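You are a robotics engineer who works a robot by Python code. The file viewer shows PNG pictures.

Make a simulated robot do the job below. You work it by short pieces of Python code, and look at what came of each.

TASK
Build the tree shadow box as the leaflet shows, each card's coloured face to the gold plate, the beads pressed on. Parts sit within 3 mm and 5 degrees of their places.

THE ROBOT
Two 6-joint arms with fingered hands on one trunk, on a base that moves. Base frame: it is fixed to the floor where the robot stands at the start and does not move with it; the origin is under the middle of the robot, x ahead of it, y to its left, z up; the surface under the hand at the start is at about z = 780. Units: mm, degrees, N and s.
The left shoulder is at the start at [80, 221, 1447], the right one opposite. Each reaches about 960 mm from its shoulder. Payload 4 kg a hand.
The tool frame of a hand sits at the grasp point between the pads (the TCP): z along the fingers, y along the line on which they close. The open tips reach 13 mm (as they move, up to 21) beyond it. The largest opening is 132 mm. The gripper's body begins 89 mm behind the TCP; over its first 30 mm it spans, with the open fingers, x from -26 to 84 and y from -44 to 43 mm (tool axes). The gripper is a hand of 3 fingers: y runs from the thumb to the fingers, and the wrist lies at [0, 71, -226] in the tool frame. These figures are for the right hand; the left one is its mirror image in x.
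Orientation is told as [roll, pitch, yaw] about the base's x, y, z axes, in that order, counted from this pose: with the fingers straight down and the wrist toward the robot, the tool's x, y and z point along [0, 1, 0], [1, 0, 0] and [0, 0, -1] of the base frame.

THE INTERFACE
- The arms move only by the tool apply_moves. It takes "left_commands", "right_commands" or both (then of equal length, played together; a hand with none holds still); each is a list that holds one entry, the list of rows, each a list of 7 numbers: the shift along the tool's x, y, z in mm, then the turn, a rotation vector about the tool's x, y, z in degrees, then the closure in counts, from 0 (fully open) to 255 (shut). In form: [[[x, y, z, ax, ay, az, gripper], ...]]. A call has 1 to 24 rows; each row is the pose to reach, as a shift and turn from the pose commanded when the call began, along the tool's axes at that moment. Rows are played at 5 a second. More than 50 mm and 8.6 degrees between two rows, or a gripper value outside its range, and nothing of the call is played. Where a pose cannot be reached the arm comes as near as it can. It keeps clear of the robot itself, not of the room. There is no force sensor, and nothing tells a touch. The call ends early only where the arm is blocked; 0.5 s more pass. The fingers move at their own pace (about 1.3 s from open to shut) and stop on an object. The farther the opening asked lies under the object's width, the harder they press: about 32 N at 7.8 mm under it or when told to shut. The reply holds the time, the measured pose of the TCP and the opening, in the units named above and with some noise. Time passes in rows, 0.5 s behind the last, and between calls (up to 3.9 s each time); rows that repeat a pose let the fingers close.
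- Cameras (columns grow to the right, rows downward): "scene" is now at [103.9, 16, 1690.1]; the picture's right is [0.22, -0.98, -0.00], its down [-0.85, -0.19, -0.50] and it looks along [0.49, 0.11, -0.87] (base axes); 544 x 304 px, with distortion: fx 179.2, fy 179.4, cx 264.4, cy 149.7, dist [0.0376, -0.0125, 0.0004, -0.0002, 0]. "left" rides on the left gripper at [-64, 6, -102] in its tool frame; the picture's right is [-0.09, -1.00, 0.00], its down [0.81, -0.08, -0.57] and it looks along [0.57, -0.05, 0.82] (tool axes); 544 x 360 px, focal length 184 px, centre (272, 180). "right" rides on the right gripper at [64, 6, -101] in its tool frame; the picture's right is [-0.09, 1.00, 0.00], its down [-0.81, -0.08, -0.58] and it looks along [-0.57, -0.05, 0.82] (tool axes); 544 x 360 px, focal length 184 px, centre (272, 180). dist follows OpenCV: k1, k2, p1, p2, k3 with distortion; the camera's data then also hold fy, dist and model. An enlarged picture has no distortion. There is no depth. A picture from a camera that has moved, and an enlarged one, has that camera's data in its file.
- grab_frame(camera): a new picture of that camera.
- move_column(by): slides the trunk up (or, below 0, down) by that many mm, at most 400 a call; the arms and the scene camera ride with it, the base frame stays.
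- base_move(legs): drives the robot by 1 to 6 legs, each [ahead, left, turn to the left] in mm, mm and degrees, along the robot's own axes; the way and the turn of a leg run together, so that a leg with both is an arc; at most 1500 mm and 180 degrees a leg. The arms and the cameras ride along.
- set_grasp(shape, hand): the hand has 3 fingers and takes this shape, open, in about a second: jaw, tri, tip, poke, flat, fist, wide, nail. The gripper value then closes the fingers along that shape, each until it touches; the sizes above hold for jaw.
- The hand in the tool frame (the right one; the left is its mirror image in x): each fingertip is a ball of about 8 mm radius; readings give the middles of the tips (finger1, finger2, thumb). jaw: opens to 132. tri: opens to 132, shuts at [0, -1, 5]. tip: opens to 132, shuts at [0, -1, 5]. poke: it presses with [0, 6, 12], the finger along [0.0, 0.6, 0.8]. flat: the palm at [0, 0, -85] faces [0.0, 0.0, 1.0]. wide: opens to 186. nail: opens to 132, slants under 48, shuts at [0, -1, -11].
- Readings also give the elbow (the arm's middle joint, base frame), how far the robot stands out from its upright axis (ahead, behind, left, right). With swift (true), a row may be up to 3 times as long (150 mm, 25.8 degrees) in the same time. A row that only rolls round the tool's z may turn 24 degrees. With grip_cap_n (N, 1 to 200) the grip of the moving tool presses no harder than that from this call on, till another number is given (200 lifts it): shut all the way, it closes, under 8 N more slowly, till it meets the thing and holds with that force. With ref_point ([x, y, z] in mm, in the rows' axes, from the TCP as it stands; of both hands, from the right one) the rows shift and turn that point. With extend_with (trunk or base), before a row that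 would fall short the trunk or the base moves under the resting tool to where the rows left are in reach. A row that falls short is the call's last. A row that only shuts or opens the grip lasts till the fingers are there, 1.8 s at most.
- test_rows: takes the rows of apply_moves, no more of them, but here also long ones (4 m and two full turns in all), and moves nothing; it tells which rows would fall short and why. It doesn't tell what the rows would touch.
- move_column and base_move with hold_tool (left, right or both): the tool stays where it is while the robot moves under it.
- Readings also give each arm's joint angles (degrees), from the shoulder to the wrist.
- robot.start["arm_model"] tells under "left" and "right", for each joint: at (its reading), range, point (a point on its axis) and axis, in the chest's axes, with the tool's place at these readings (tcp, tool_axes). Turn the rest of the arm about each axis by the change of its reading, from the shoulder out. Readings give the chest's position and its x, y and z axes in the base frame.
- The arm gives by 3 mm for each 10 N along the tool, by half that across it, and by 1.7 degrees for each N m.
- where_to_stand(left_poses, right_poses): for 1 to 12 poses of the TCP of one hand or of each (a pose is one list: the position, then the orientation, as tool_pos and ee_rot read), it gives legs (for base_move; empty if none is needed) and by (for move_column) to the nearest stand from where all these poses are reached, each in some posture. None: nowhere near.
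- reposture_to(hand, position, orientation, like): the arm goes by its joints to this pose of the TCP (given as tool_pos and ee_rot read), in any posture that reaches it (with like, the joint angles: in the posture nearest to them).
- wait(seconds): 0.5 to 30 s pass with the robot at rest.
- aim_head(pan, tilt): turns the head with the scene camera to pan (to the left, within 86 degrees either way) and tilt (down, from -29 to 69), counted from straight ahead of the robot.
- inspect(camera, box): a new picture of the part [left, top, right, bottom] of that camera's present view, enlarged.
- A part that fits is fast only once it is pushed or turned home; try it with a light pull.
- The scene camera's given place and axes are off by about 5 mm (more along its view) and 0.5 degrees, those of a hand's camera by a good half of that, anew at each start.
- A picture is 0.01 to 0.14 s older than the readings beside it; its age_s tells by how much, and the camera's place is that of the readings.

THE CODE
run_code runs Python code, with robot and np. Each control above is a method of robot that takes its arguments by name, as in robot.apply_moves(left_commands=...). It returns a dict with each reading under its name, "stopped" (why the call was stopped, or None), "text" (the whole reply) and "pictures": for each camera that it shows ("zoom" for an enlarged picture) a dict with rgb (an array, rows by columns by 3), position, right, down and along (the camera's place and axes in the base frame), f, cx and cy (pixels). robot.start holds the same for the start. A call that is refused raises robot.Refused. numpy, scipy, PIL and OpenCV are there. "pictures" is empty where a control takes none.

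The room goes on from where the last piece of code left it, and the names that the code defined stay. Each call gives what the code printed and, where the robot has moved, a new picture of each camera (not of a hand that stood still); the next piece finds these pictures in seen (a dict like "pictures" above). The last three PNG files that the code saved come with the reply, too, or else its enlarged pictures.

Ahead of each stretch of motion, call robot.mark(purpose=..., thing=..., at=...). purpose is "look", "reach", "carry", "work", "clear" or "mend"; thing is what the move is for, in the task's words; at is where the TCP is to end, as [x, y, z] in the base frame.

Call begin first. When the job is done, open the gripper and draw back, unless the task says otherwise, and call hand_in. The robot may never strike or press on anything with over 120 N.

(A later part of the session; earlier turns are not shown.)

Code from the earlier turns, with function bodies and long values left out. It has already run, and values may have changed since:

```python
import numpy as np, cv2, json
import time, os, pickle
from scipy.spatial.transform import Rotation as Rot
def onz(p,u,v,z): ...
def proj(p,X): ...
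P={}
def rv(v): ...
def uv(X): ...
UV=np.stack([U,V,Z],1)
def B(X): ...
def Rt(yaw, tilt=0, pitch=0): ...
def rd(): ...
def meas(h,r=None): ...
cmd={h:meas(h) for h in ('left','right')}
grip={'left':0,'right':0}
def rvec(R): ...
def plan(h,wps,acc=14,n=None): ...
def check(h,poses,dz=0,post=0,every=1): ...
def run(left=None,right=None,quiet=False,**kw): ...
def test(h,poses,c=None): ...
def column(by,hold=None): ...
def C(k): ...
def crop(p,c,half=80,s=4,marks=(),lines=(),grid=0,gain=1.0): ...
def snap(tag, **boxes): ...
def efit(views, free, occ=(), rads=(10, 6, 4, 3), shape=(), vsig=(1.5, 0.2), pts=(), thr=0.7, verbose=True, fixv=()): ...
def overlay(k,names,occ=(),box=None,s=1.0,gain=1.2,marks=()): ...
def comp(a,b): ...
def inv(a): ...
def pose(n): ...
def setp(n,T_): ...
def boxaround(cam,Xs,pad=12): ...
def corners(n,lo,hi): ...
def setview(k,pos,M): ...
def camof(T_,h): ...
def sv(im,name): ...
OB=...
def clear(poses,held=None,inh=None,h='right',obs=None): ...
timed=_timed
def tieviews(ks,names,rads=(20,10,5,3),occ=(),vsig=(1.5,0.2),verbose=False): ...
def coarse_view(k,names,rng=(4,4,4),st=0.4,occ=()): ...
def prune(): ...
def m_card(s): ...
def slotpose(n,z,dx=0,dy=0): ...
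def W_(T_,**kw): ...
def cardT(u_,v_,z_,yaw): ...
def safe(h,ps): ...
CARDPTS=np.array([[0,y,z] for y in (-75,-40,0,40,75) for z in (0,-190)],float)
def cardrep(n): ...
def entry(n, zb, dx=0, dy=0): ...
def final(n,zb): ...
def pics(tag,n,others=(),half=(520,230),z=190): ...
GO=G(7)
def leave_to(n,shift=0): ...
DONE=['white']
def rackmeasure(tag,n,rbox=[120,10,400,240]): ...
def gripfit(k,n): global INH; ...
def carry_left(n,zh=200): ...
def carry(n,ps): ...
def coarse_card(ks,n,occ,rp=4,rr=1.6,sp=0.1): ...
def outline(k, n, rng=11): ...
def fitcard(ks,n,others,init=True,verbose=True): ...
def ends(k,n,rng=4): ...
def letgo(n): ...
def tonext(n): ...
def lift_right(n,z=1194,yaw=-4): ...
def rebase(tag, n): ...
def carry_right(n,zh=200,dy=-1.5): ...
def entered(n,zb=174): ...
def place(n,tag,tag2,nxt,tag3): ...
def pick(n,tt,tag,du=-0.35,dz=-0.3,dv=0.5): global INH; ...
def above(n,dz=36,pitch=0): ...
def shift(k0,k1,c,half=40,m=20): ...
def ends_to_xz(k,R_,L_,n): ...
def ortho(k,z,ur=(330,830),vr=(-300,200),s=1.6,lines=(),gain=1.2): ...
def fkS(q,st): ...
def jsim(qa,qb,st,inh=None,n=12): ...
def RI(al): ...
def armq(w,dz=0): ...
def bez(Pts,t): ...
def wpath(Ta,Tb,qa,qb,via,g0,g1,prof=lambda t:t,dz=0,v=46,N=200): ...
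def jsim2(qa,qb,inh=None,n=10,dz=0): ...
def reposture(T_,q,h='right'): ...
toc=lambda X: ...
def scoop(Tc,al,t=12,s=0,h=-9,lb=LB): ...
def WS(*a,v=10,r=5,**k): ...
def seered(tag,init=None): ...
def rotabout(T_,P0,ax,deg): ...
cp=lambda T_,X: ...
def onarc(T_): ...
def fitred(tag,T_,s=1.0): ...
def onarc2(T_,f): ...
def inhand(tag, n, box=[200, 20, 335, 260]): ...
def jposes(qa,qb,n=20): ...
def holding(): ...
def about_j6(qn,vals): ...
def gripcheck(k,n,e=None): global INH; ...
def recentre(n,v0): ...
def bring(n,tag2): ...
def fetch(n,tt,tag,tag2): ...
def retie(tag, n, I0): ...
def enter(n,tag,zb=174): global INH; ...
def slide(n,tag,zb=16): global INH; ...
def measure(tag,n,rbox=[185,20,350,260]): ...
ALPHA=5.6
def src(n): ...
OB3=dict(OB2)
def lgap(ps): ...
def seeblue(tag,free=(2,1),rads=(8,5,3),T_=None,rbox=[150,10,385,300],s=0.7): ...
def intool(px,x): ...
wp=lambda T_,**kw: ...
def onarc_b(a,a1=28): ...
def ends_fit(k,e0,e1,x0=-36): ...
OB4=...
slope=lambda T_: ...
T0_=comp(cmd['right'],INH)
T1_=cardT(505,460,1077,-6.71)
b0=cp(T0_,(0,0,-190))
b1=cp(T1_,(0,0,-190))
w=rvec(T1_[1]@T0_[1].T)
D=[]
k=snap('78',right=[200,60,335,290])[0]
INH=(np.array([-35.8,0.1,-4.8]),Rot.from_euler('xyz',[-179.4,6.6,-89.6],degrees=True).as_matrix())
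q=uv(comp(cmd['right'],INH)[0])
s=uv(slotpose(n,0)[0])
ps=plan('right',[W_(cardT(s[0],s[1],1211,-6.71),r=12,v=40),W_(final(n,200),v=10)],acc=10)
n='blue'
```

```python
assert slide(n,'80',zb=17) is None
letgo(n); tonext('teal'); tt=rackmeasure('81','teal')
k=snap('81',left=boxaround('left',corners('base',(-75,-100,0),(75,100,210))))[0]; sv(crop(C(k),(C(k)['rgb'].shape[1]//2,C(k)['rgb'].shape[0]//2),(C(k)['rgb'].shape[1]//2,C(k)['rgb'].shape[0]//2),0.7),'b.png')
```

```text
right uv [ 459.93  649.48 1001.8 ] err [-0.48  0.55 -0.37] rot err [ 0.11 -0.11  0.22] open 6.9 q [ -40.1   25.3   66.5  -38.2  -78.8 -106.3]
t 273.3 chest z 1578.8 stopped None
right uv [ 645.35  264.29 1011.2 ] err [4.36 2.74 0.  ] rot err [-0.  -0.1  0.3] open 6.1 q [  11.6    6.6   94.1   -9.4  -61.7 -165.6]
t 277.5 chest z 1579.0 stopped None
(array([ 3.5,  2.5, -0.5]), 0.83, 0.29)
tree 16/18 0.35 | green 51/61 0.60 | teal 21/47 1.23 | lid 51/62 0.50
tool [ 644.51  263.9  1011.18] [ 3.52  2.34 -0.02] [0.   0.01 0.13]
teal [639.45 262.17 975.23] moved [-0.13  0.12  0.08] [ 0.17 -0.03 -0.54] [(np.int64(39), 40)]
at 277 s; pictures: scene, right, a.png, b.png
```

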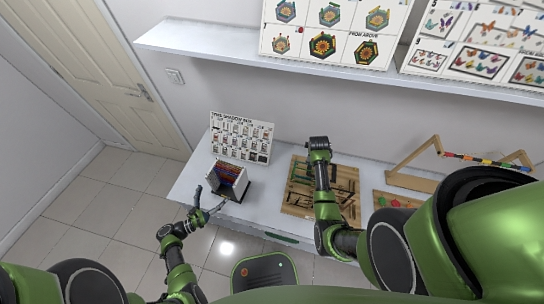

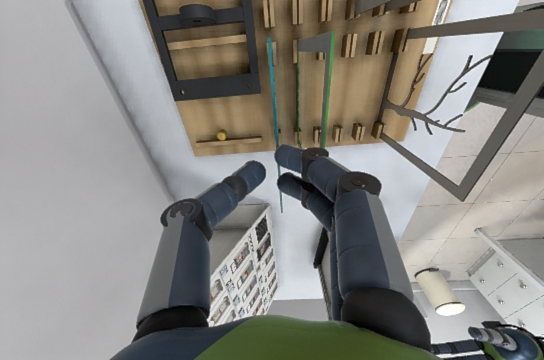

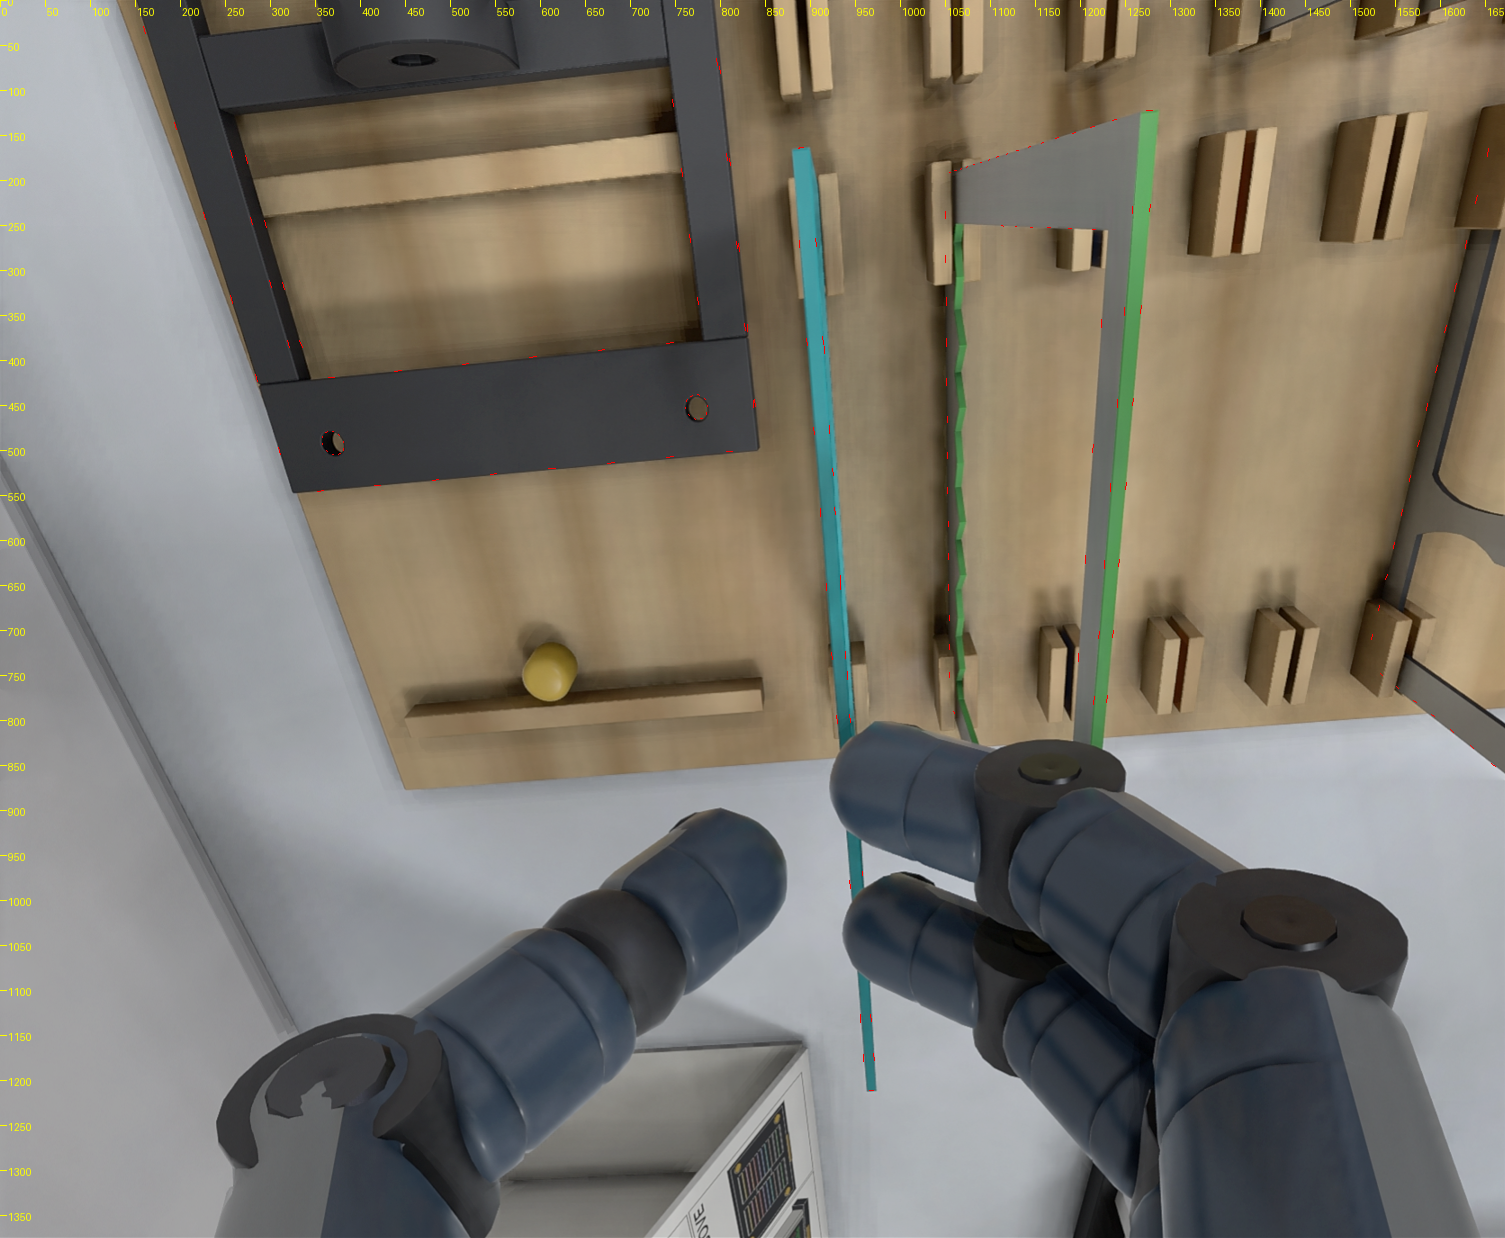

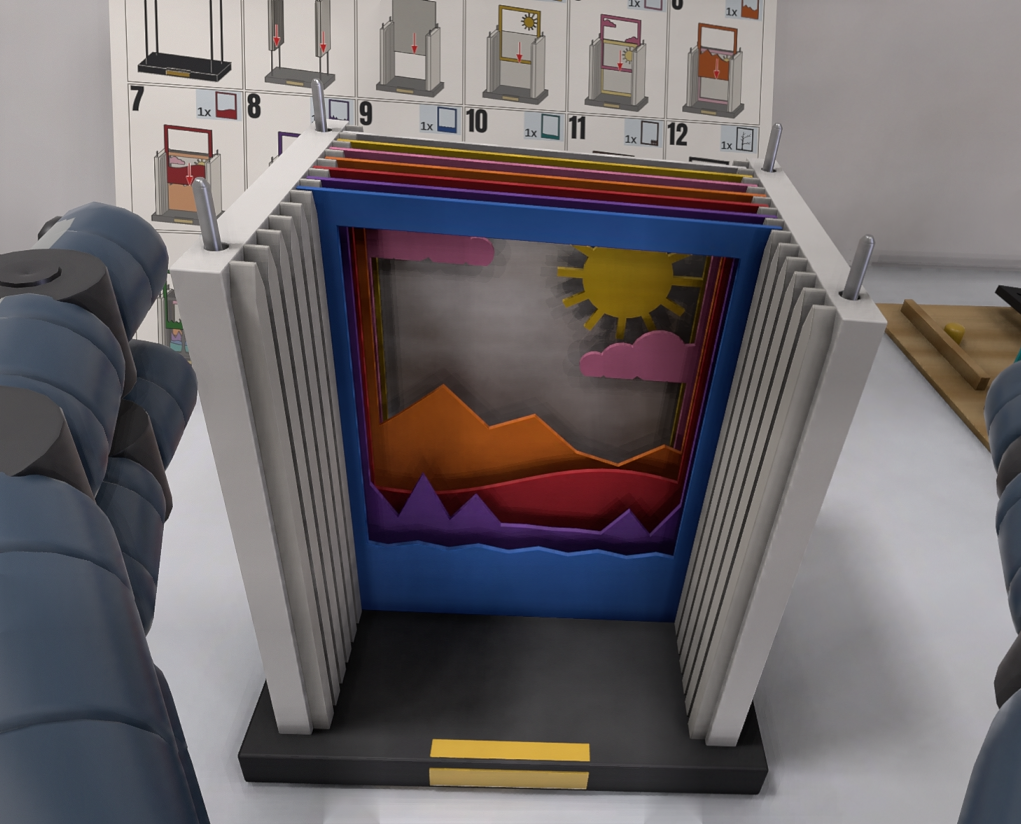

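```python
n='teal'; ks=fetch(n,tt,'82','83')
```

```text
right uv [639.95 262.39 974.1 ] err [0.85 0.22 0.3 ] rot err [0.  0.  0.3] open 0.0 q [  11.8    5.6   89.2   -9.9  -55.8 -164.6]
t 280.3 chest z 1579.0 stopped None
[[11.0, 7.5, 5.2], [-12.1, 7.1, 5.4], [0.2, -7.3, 3.2]]
ends [340. 151.] [ 473. 1343.] grip [-2.26  0.26 -0.98 -0.  ] gap 14.6
Traceback (most recent call last):
  File "code181", line 1, in <module>
    n='teal'; ks=fetch(n,tt,'82','83')
                 ~~~~~^^^^^^^^^^^^^^^^
  File "code150", line 10, in fetch
    v0=uv(OBJ[n]['p'])[1]; pick(n,tt,tag,dz=-1.4,dv=0); recentre(n,v0); return bring(n,tag2)
                           ~~~~^^^^^^^^^^^^^^^^^^^^^^^
  File "code104", line 14, in pick
    sv(overlay(k,[n],s=0.6),'b.png'); gripcheck(k,n)
                                      ~~~~~~~~~^^^^^
  File "code149", line 7, in gripcheck
    assert abs(x[0])<5 and abs(x[1]-0.4)<1.5 and -5.2<x[2]<-1.9 and abs(x[3])<2,'grip looks different'
           ^^^^^^^^^^^^^^^^^^^^^^^^^^^^^^^^^^^^^^^^^^^^^^^^^^^^^^^^^^^^^^^^^^^^
AssertionError: grip looks different
at 280 s; pictures: scene, right, b.png
```

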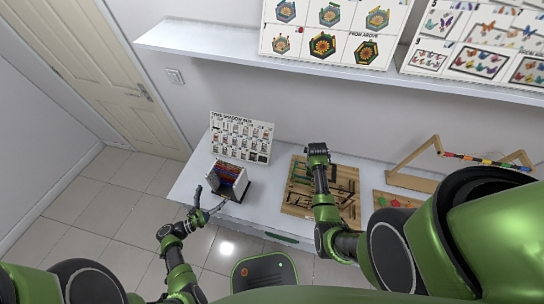

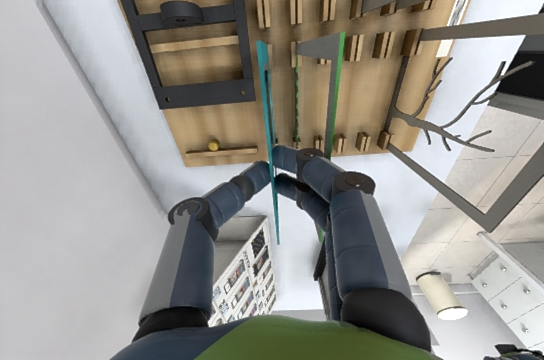

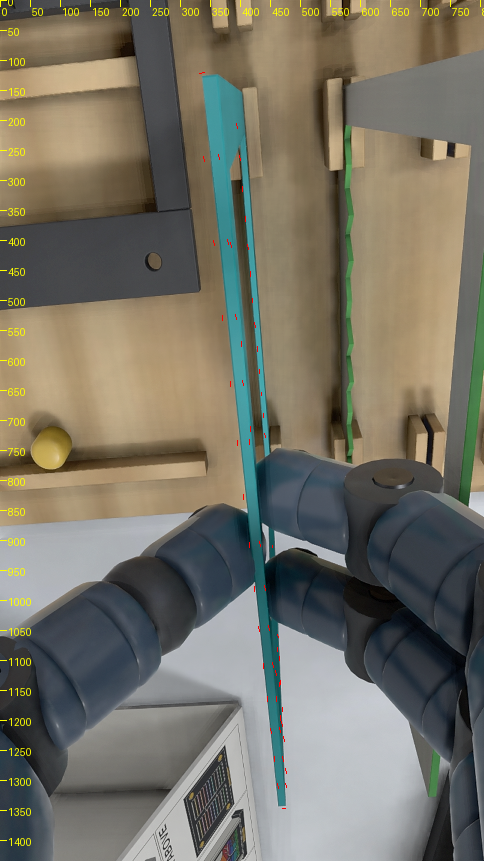

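```python
c=C('r82'); sv(np.hstack([crop(c,(351,130),(45,45),6,grid=20),crop(c,(471,1340),(45,45),6,grid=20)]),'a.png')
x=ends_to_xz('r82',(351,124),(471,1343),n); print(x)
setp(n,comp(cmd['right'],(x[:3],Rot.from_euler('xyz',[180,1,-90+x[3]],degrees=True).as_matrix()))); e=ends('r82',n,4); print(e[0][3],e[1][3],ends_to_xz('r82',e[0][3],e[1][3],n))
```

```text
[-0.7   0.69 -2.15  0.54]
[351. 124.] [ 470.95 1342.52] [-0.7   0.69 -2.06  0.54]
at 280 s; pictures: a.png
```

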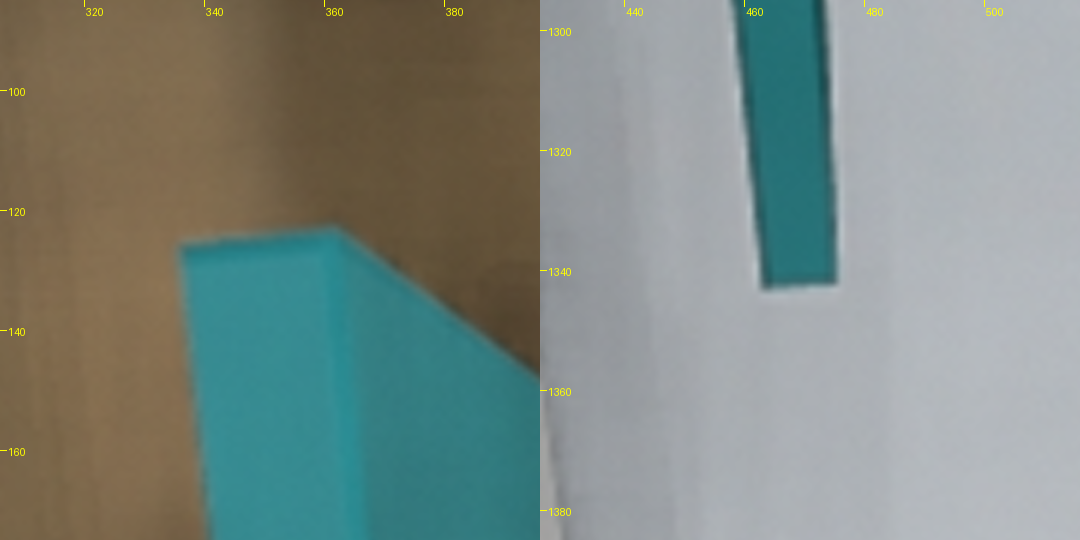

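```python
v0=262.17
gripcheck('r82',n,e=(np.array([349,124.]),np.array([469,1343.]))); recentre(n,v0); ks=bring(n,'83')
```

```text
ends [349. 124.] [ 469. 1343.] grip [-0.68  0.47 -2.14  0.6 ] gap 14.6
right uv [ 453.48  684.27 1188.2 ] err [-2.07 -0.61  0.46] rot err [-0.07 -0.09  0.41] open 0.0 q [ -40.3   36.1   81.2  -33.1 -102.  -121. ]
t 285.4 chest z 1578.8 stopped None
Traceback (most recent call last):
  File "code183", line 2, in <module>
    gripcheck('r82',n,e=(np.array([349,124.]),np.array([469,1343.]))); recentre(n,v0); ks=bring(n,'83')
                                                                                          ~~~~~^^^^^^^^
  File "code150", line 8, in bring
    print('gap',holding()); return measure(tag2,n)
                ~~~~~~~^^
  File "code139", line 2, in holding
    f=np.array(rd()['right_fingertips']); gap=f[:2,1].mean()-f[2,1]; assert 9<gap<20,('card gone?',f); return gap
                                                                            ^^^^^^^^
AssertionError: ('card gone?', array([[ 12.4,   3.9,   2.8],
       [-12.3,   4.1,   3.3],
       [ -0.5,  -1.9,   2.1]]))
at 285 s; pictures: scene, right
```

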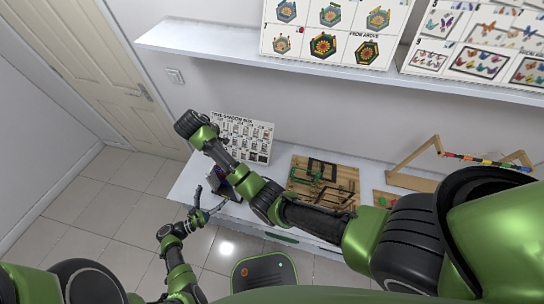

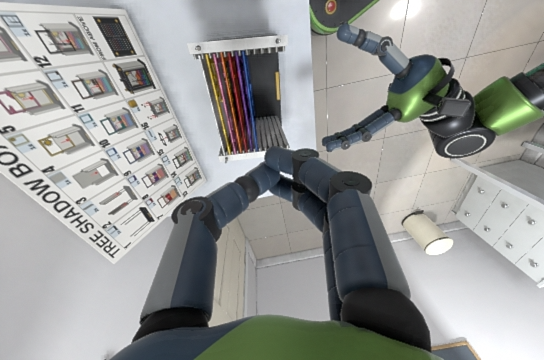

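```python
prune(); ks=snap('84',scene=[175,110,385,245],left=[170,100,544,300],right=[100,0,420,260])
sv(crop(C('s84'),(630,405),(630,405),1.1),'a.png'); c=C('l84'); H_,W0_=c['rgb'].shape[:2]; sv(crop(c,(W0_//2,H_//2),(W0_//2,H_//2),0.65),'b.png')
```

```text
at 285 s; pictures: a.png, b.png
```

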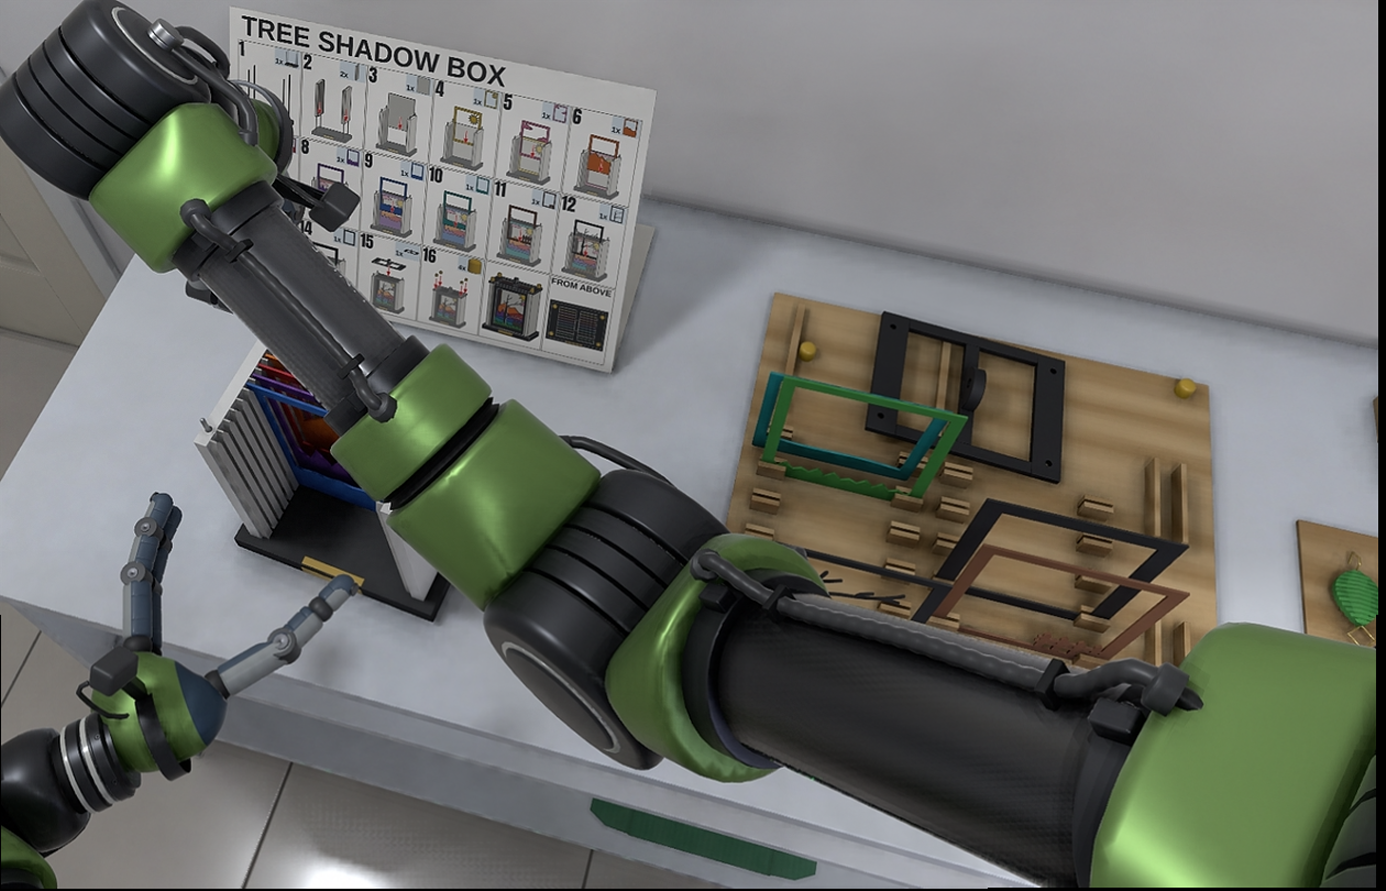

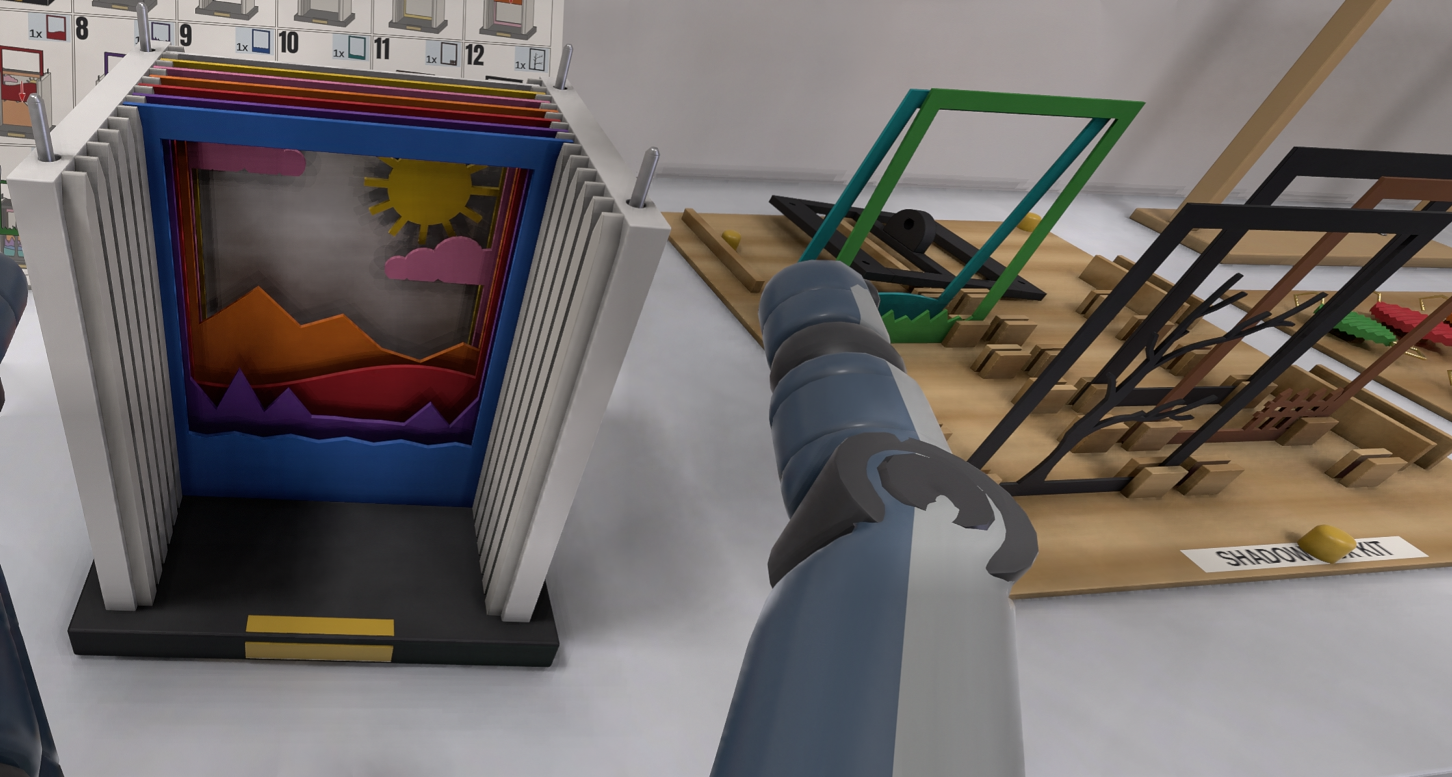

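```python
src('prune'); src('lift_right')
for k in ['r25','r26','r30','r31','r35','r37','r40','r41','r44','r45','r62','r64','r65','r66','r68','r82']:
    p=P[k]; print(k,type(p.get('rgb')),getattr(p.get('rgb'),'shape',None),p['cx'],p['cy'],np.round(uv(p['cmd']['right'][0]),1) if 'cmd' in p else None, list(p.keys())[:20] if k=='r25' else '')
print(os.listdir('.')[:60])
```

```text
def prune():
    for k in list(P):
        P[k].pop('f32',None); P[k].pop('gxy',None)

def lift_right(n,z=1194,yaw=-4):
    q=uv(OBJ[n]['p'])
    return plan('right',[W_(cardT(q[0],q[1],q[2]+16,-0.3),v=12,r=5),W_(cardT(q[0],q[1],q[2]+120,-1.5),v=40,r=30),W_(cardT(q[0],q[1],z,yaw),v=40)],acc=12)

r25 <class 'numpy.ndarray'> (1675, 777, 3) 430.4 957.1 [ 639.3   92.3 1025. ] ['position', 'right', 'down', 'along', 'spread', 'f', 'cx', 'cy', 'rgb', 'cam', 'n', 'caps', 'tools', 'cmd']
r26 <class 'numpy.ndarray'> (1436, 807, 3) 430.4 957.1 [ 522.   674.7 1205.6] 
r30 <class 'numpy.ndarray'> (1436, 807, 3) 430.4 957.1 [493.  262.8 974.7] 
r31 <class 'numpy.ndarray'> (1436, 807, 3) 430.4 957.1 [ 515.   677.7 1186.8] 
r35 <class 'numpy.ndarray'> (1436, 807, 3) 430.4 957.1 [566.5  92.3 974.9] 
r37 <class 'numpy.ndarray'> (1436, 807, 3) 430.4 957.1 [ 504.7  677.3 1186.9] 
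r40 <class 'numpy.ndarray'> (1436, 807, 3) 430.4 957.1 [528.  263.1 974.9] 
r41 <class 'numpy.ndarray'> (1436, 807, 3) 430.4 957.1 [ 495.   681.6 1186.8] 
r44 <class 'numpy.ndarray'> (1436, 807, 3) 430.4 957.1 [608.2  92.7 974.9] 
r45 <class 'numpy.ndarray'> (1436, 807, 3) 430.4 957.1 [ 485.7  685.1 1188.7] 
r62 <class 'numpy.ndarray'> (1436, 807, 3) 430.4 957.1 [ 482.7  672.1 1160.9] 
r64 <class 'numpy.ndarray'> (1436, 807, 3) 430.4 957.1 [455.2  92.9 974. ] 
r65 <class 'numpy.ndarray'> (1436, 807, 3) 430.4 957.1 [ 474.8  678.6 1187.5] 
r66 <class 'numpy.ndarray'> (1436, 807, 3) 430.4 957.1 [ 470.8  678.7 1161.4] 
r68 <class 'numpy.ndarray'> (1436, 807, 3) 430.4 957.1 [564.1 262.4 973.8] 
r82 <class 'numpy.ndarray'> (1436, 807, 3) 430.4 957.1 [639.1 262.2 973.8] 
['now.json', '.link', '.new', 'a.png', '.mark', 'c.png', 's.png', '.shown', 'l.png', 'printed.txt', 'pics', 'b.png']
at 285 s; pictures: none, as the robot has not moved
```

```python
def strip(k,y0,y1,x0=250,x1=560,s=1.0):
    p=P[k]; ox=int(round(p['cx']-430.4)); oy=int(round(p['cy']-957.1)); im=p['rgb'][y0+oy:y1+oy,x0+ox:x1+ox].copy(); im=(255*(im/255.)**0.7).astype(np.uint8)
    im=cv2.resize(im,None,fx=s,fy=s,interpolation=cv2.INTER_CUBIC); cv2.putText(im,k,(4,16),cv2.FONT_HERSHEY_SIMPLEX,0.6,(255,255,0),2); return im
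ks_=['r30','r31','r35','r37','r40','r41','r44','r64','r65','r68','r82']
sv(np.hstack([np.vstack([strip(k,60,220,290,440),strip(k,720,1100,350,500),strip(k,1290,1390,400,550)]) for k in ks_]),'a.png')
sv(np.hstack([strip(k,700,1120,200,660,0.85) for k in ('r40','r44','r64','r68')]),'b.png')
```

```text
at 285 s; pictures: a.png, b.png
```

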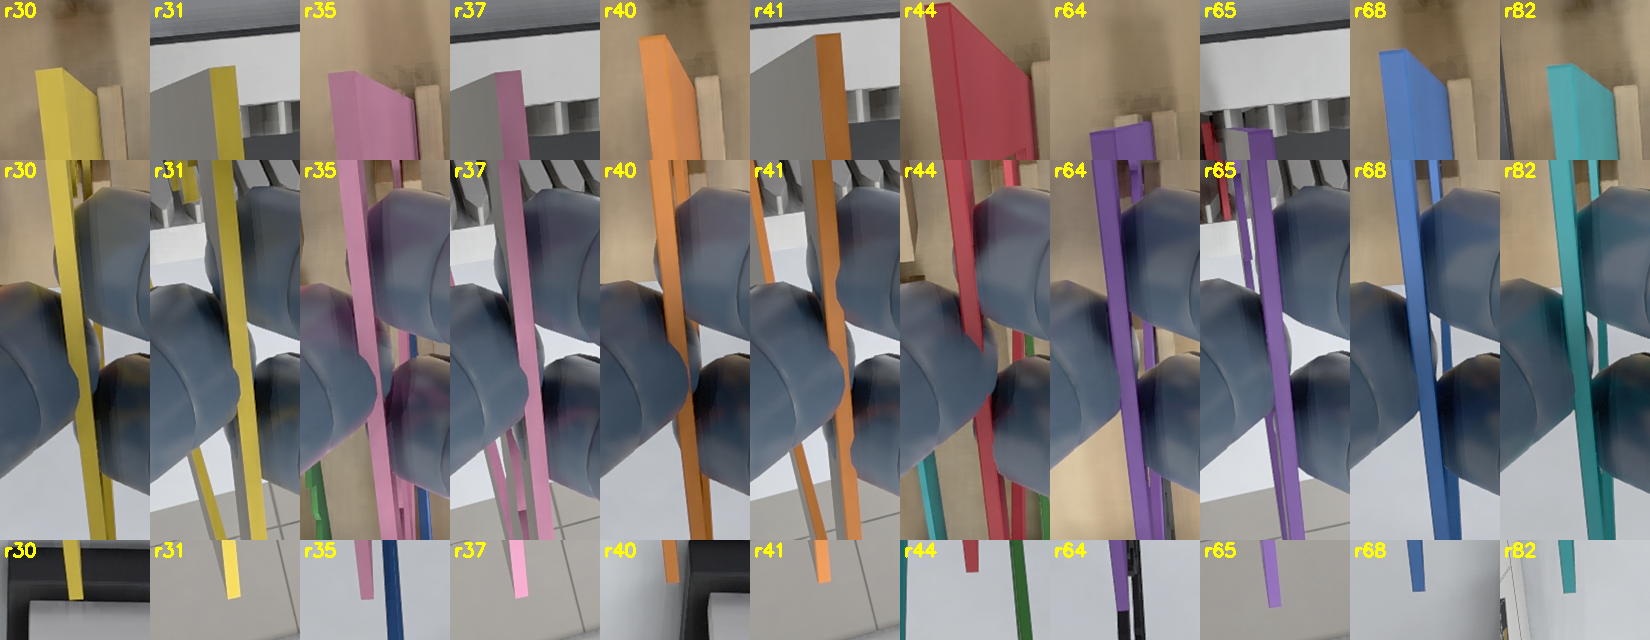

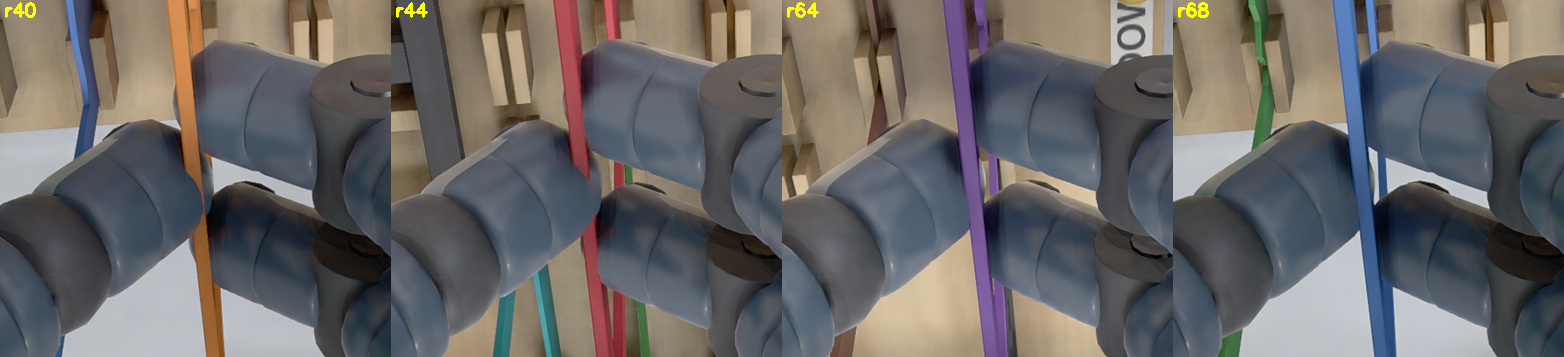

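```python
man={'r30':((49,70),(76,599)),'r31':((222,67),(234,598)),'r35':((343,72),(367,599)),'r37':((508,72),(521,597)),'r40':((653,36),(672,582)),'r41':((828,34),(824,582)),'r44':((937,3),(972,571)),'r64':((1102,131),(1122,610)),'r65':((1260,130),(1274,607)),'r68':((1393,51),(1418,591)),'r82':((1560,66),(1569,592))}
for i,k in enumerate(ks_):
    a,b=man[k]; e0=(a[0]-150*i+290,a[1]+60); e1=(b[0]-150*i+400,b[1]-540+1290)
    print(k,e0,e1,ends_fit(k,e0,e1,0))
```

```text
r30 (339, 130) (476, 1349) [-1.01  0.61 -3.03 -0.07]
r31 (362, 127) (484, 1348) [-0.98  2.09 -2.95  0.12]
r35 (333, 132) (467, 1349) [-1.08 -0.32 -2.9   0.28]
r37 (348, 132) (471, 1347) [-1.17  0.54 -2.52  0.46]
r40 (343, 96) (472, 1332) [ 1.04  0.63 -1.45  0.27]
r41 (368, 94) (474, 1332) [ 0.99  1.72 -1.44  0.88]
r44 (327, 63) (472, 1321) [ 3.09  0.24 -0.97 -0.15]
r64 (342, 191) (472, 1360) [-4.74  0.01 -2.33  0.12]
r65 (350, 190) (474, 1357) [-4.74  0.47 -1.82  0.23]
r68 (333, 111) (468, 1341) [ 0.18 -0.12 -2.39  0.23]
r82 (350, 126) (469, 1342) [-0.8   0.49 -1.88  0.62]
at 285 s; pictures: none, as the robot has not moved
```

```python
oc=DONE+['tree','brown','black']
print(coarse_view('s84',['base','wL','lid','green'],occ=oc),coarse_view('l84',['base','wL','wR'],occ=DONE))
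tieviews(['s84'],['base','wL','wR','lid','green'],occ=oc,rads=(6,4,3),vsig=(3,.3),verbose=True); tieviews(['l84'],['base','wL','wR'],occ=DONE,rads=(6,4,3),vsig=(2,.2),verbose=True)
cs=C('s84'); q=proj(cs,B([610,270,890]))[0]; sv(crop(cs,q,(140,100),5,grid=20),'a.png')
cl_=C('l84'); q=proj(cl_,B([610,270,890]))[0]; sv(crop(cl_,q,(330,250),2.2,grid=50),'b.png')
```

```text
(array([ 0.4, -0.4,  0.8]), 0.81, 0.66) (array([-2.4,  1.6,  0.8]), 0.68, 0.28)
s84/base n=13 in=10 med=0.52 | s84/wL n=78 in=73 med=0.17 | s84/wR n=21 in=6 med=1.71 | s84/lid n=135 in=124 med=0.18 | s84/green n=130 in=85 med=0.65
s84 [ 0.73 -3.01  0.35 -0.14 -0.03 -0.05]
l84/base n=20 in=11 med=0.97 | l84/wL n=106 in=96 med=0.37 | l84/wR n=106 in=85 med=0.51
l84 [-3.75  0.91 -2.65 -0.01  0.54  0.28]
at 285 s; pictures: a.png, b.png
```

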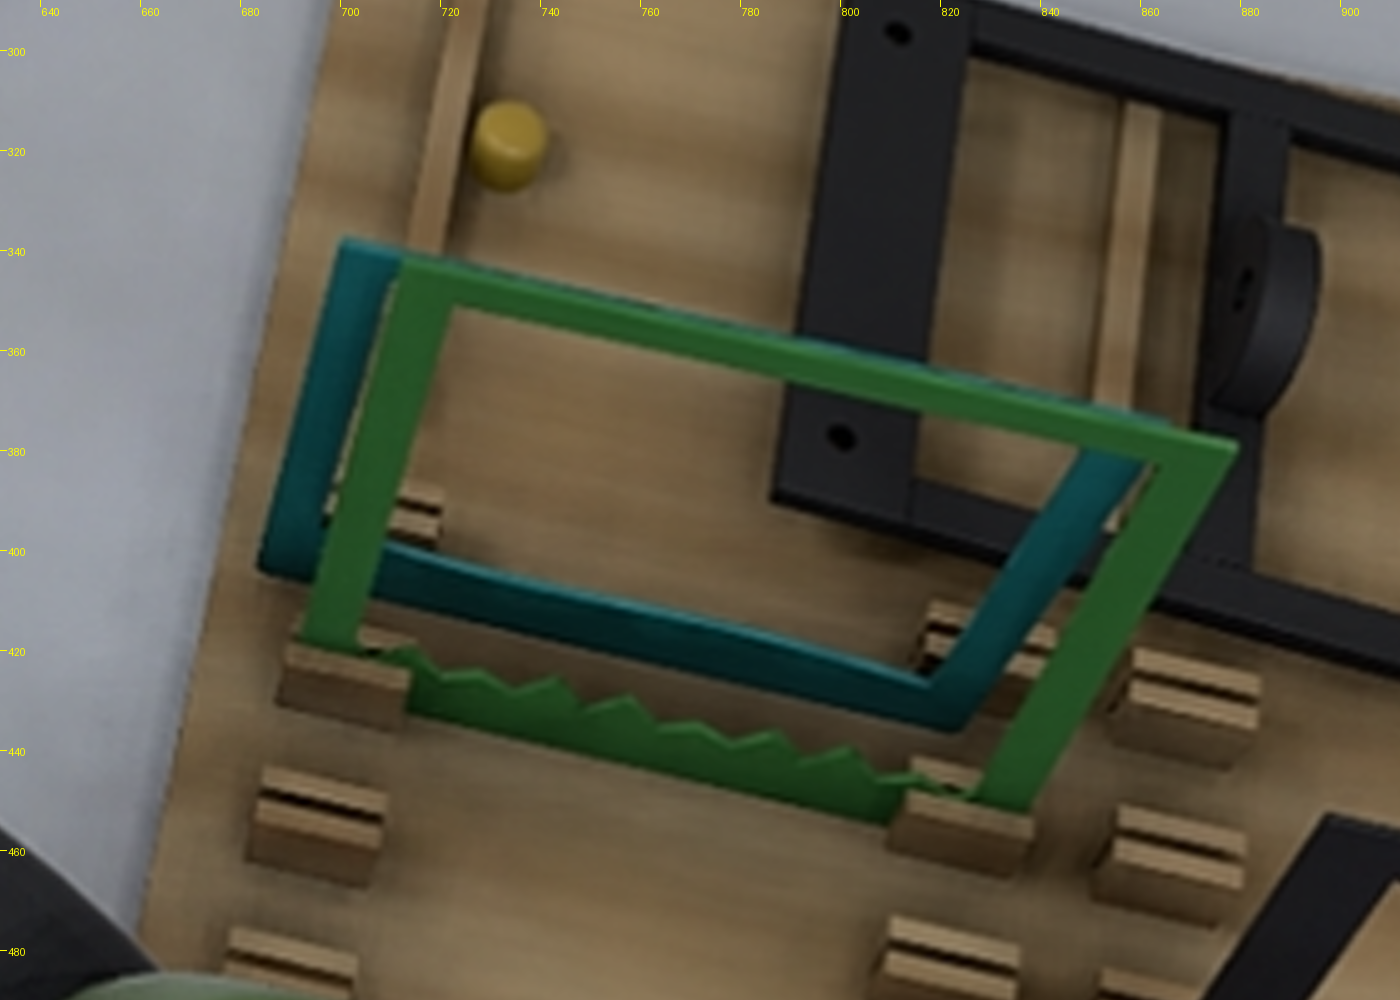

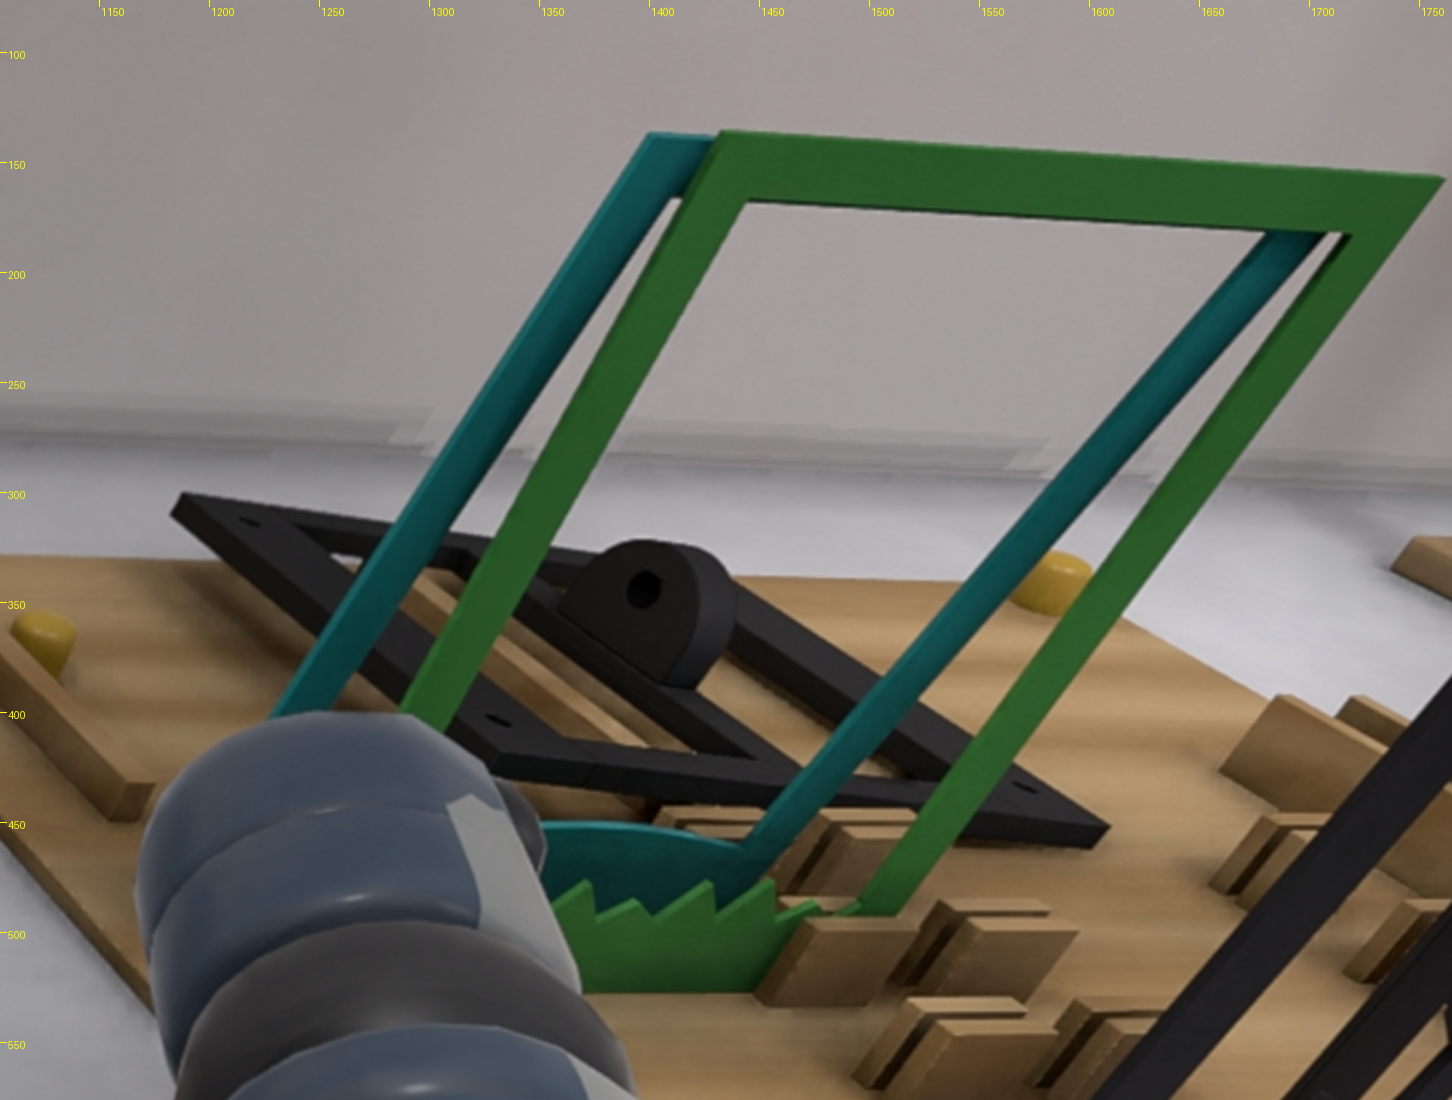

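```python
for nm,px,z_ in (('botL',(683,403),785.4),('botR',(824,436),785.4),('topL',(700,337.5),974),('g topL',(712.5,341),975.2),('g topR',(879.5,378),975.2),('hold t front L',(692,419),809),('hold t front R',(713.5,424),809),('hold bot R',(710,435),784),('tealhold far R',(720.5,388),809),('tealhold near R',(720,396),809),('bead top',(734,316),802)):
    print(nm,np.round(uv(onz(cs,*px,z_)),1))
setp('teal',(B([603,273.5,973.8]),UV@Rot.from_euler('xyz',[0,-7,0],degrees=True).as_matrix()))
efit({'s84':['green']},{'green':([1.5,1.5,.1],[.1,.7,.4])},rads=(4,3),fixv=['s84'])
efit({'s84':['teal']},{'teal':([3,2,.3],[.1,2,1])},occ=['green'],rads=(6,4,3),fixv=['s84'])
Tc=pose('teal'); print([np.round(uv(cp(Tc,x)),1) for x in ((0,75,0),(0,-75,0),(0,75,-190),(0,-75,-190))])
q=proj(cs,B([610,270,890]))[0]; sv(overlay('s84',['teal','green'],box=(q[0]-140,q[1]-100,q[0]+140,q[1]+100),s=5),'a.png')
```

```text
botL [628.2 348.9 785.4]
botR [627.7 198.6 785.4]
topL [601.2 349.3 974. ]
g topL [599.7 337.7 975.2]
g topR [599.7 187.5 975.2]
hold t front L [600.5 337.1 809. ]
hold t front R [600.5 314.6 809. ]
hold bot R [599.4 314.7 784. ]
tealhold far R [643.4 314.1 809. ]
tealhold near R [634.  313.1 809. ]
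bead top [739.  313.2 802. ]
s84/green n=130 in=96 med=0.45
s84 [ 0.73 -3.01  0.35 -0.14 -0.03 -0.05]
green [599.23 262.58 975.38] [ 0.11 -1.07 -0.66] sd [0.25 0.18 0.1  0.08 0.13 0.23]
s84/teal n=106 in=105 med=0.11
s84 [ 0.73 -3.01  0.35 -0.14 -0.03 -0.05]
teal [600.93 274.13 973.54] [-0.01 -8.06 -0.12] sd [0.3  0.16 0.3  0.08 0.12 0.25]
[array([601.1, 349.1, 973.5]), array([600.8, 199.1, 973.6]), array([627.7, 349. , 785.4]), array([627.4, 199. , 785.4])]
at 285 s; pictures: a.png
```

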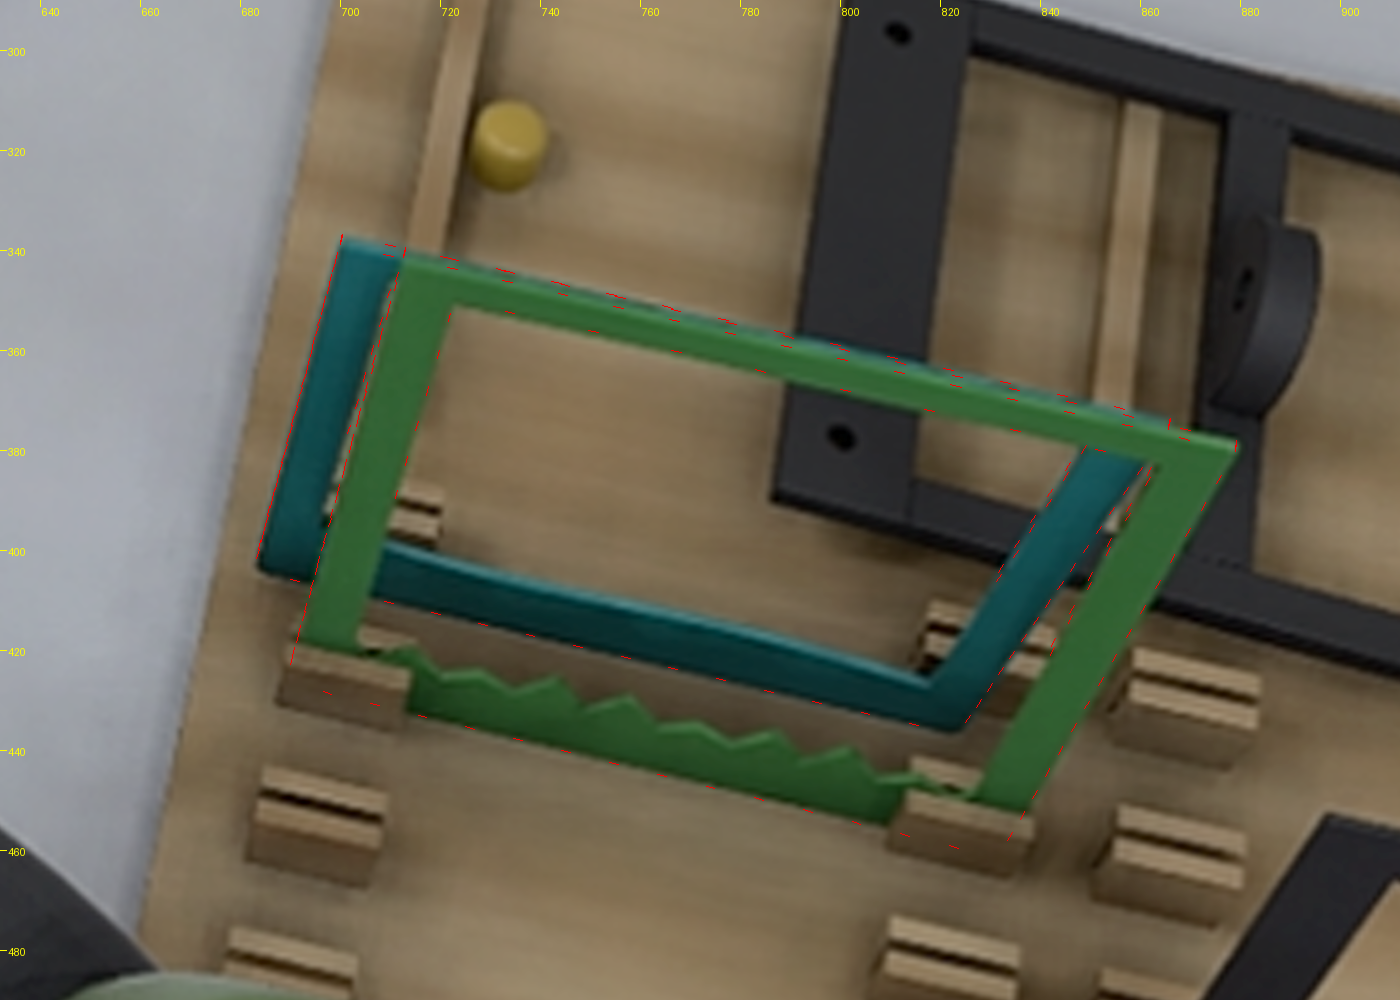

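```python
cmd['right']=meas('right'); grip['right']=255
YW=179.7-25
Rc=Rt(YW); 
fR,fL,th_=np.array([12,11.5,4.6]),np.array([-12,11.5,4.6]),np.array([-0.5,-11.7,4.1])
print([np.round(UV.T@Rc@f,1) for f in (fR,fL,th_)])
mid=(fR+th_)/2
def corner_pose(u_,z_): 
    p=B([u_,0,z_]); off=UV.T@Rc@mid; offv=(UV.T@Rc@fR)[1]; return B([u_-off[0],347.3-offv,z_]),Rc
Th=corner_pose(601.3,1004); Tl=corner_pose(601.3,972); Tp=corner_pose(636,972)
Tg=(B([636.5,274,971.3]),Rt(179.7,0,0)); 
for nm,T_ in (('hover',Th),('low',Tl),('pushed',Tp),('grip',Tg)): check('right',[(*T_,GO)])
Icard=(np.array([0,0.4,-4.5]),RI(5.6)); Tcard=(B([637,274,974.9]),UV@Rot.from_euler('xyz',[0,2.87,-0.2],degrees=True).as_matrix()); Tg=comp(Tcard,inv(Icard)); check('right',[(*Tg,GO)]); print(uv(Tg[0]),UV.T@Tg[1][:,2])
ps=plan('right',[dict(p=B([540,480,1110]),R=Rt(164),g=GO,r=70),dict(p=Th[0]+[0,0,25],R=Rc,r=20),dict(p=Th[0],v=20)],acc=12); check('right',ps,every=2); test('right',ps); clear(ps,obs=dict(OB3,lefthand=OB['lefthand']))
```

```text
[array([-15.5,  -5.9,  -4.6]), array([-5.3, 15.8, -4.6]), array([10.8, -4.5, -4.1])]
0 [ 604  353 1004] tilt 0 wrist [ 539  384 1230] low 991 d 556 ([-5, 8, 91, -33, -76, -124], 39.0)
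0 [604 353 972] tilt 0 wrist [ 539  384 1198] low 959 d 576 ([-5, 8, 86, -33, -72, -121], 43.4)
0 [638 353 972] tilt 0 wrist [ 574  384 1198] low 959 d 600 ([-3, 13, 80, -33, -69, -122], 45.8)
0 [636 274 971] tilt 0 wrist [ 566  274 1197] low 958 d 565 ([10, 5, 89, -11, -56, -162], 9.6)
0 [637 274 970] tilt 8 wrist [ 600  274 1204] low 957 d 585 ([11, 11, 84, -8, -64, -165], 6.9)
[636.73 274.   970.39] [-0.15  0.   -0.99]
0 [ 456  679 1186] tilt 5 wrist [ 406  684 1418] low 1173 d 590 ([-40, 35, 82, -33, -102, -121], 12.8)
2 [ 473  637 1170] tilt 4 wrist [ 420  645 1401] low 1157 d 568 ([-37, 30, 88, -34, -102, -123], 13.1)
4 [ 505  562 1141] tilt 2 wrist [ 445  575 1370] low 1129 d 535 ([-30, 22, 96, -35, -99, -125], 15.8)
6 [ 539  484 1108] tilt 0 wrist [ 473  503 1335] low 1095 d 516 ([-22, 14, 101, -35, -94, -126], 21.2)
8 [ 575  411 1066] tilt 0 wrist [ 508  436 1292] low 1053 d 522 ([-13, 10, 99, -33, -86, -126], 28.7)
10 [ 601  358 1027] tilt 0 wrist [ 537  388 1253] low 1014 d 542 ([-5, 8, 95, -32, -79, -126], 35.6)
12 [ 604  353 1004] tilt 0 wrist [ 539  384 1230] low 991 d 556 ([-5, 8, 91, -33, -76, -124], 39.0)
every row is in reach
right fingertips at the last pose, as now bent (base frame): [[661.0, 186.0, 1000.0], [677.0, 205.0, 999.0], [674.0, 191.0, 1001.0]]
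{'cardsL': (13, 12), 'board': (146, 12), 'rods': (115, 5), 'lefthand': (130, 0), 'leaf': (108, 7)}
at 285 s; pictures: scene
```

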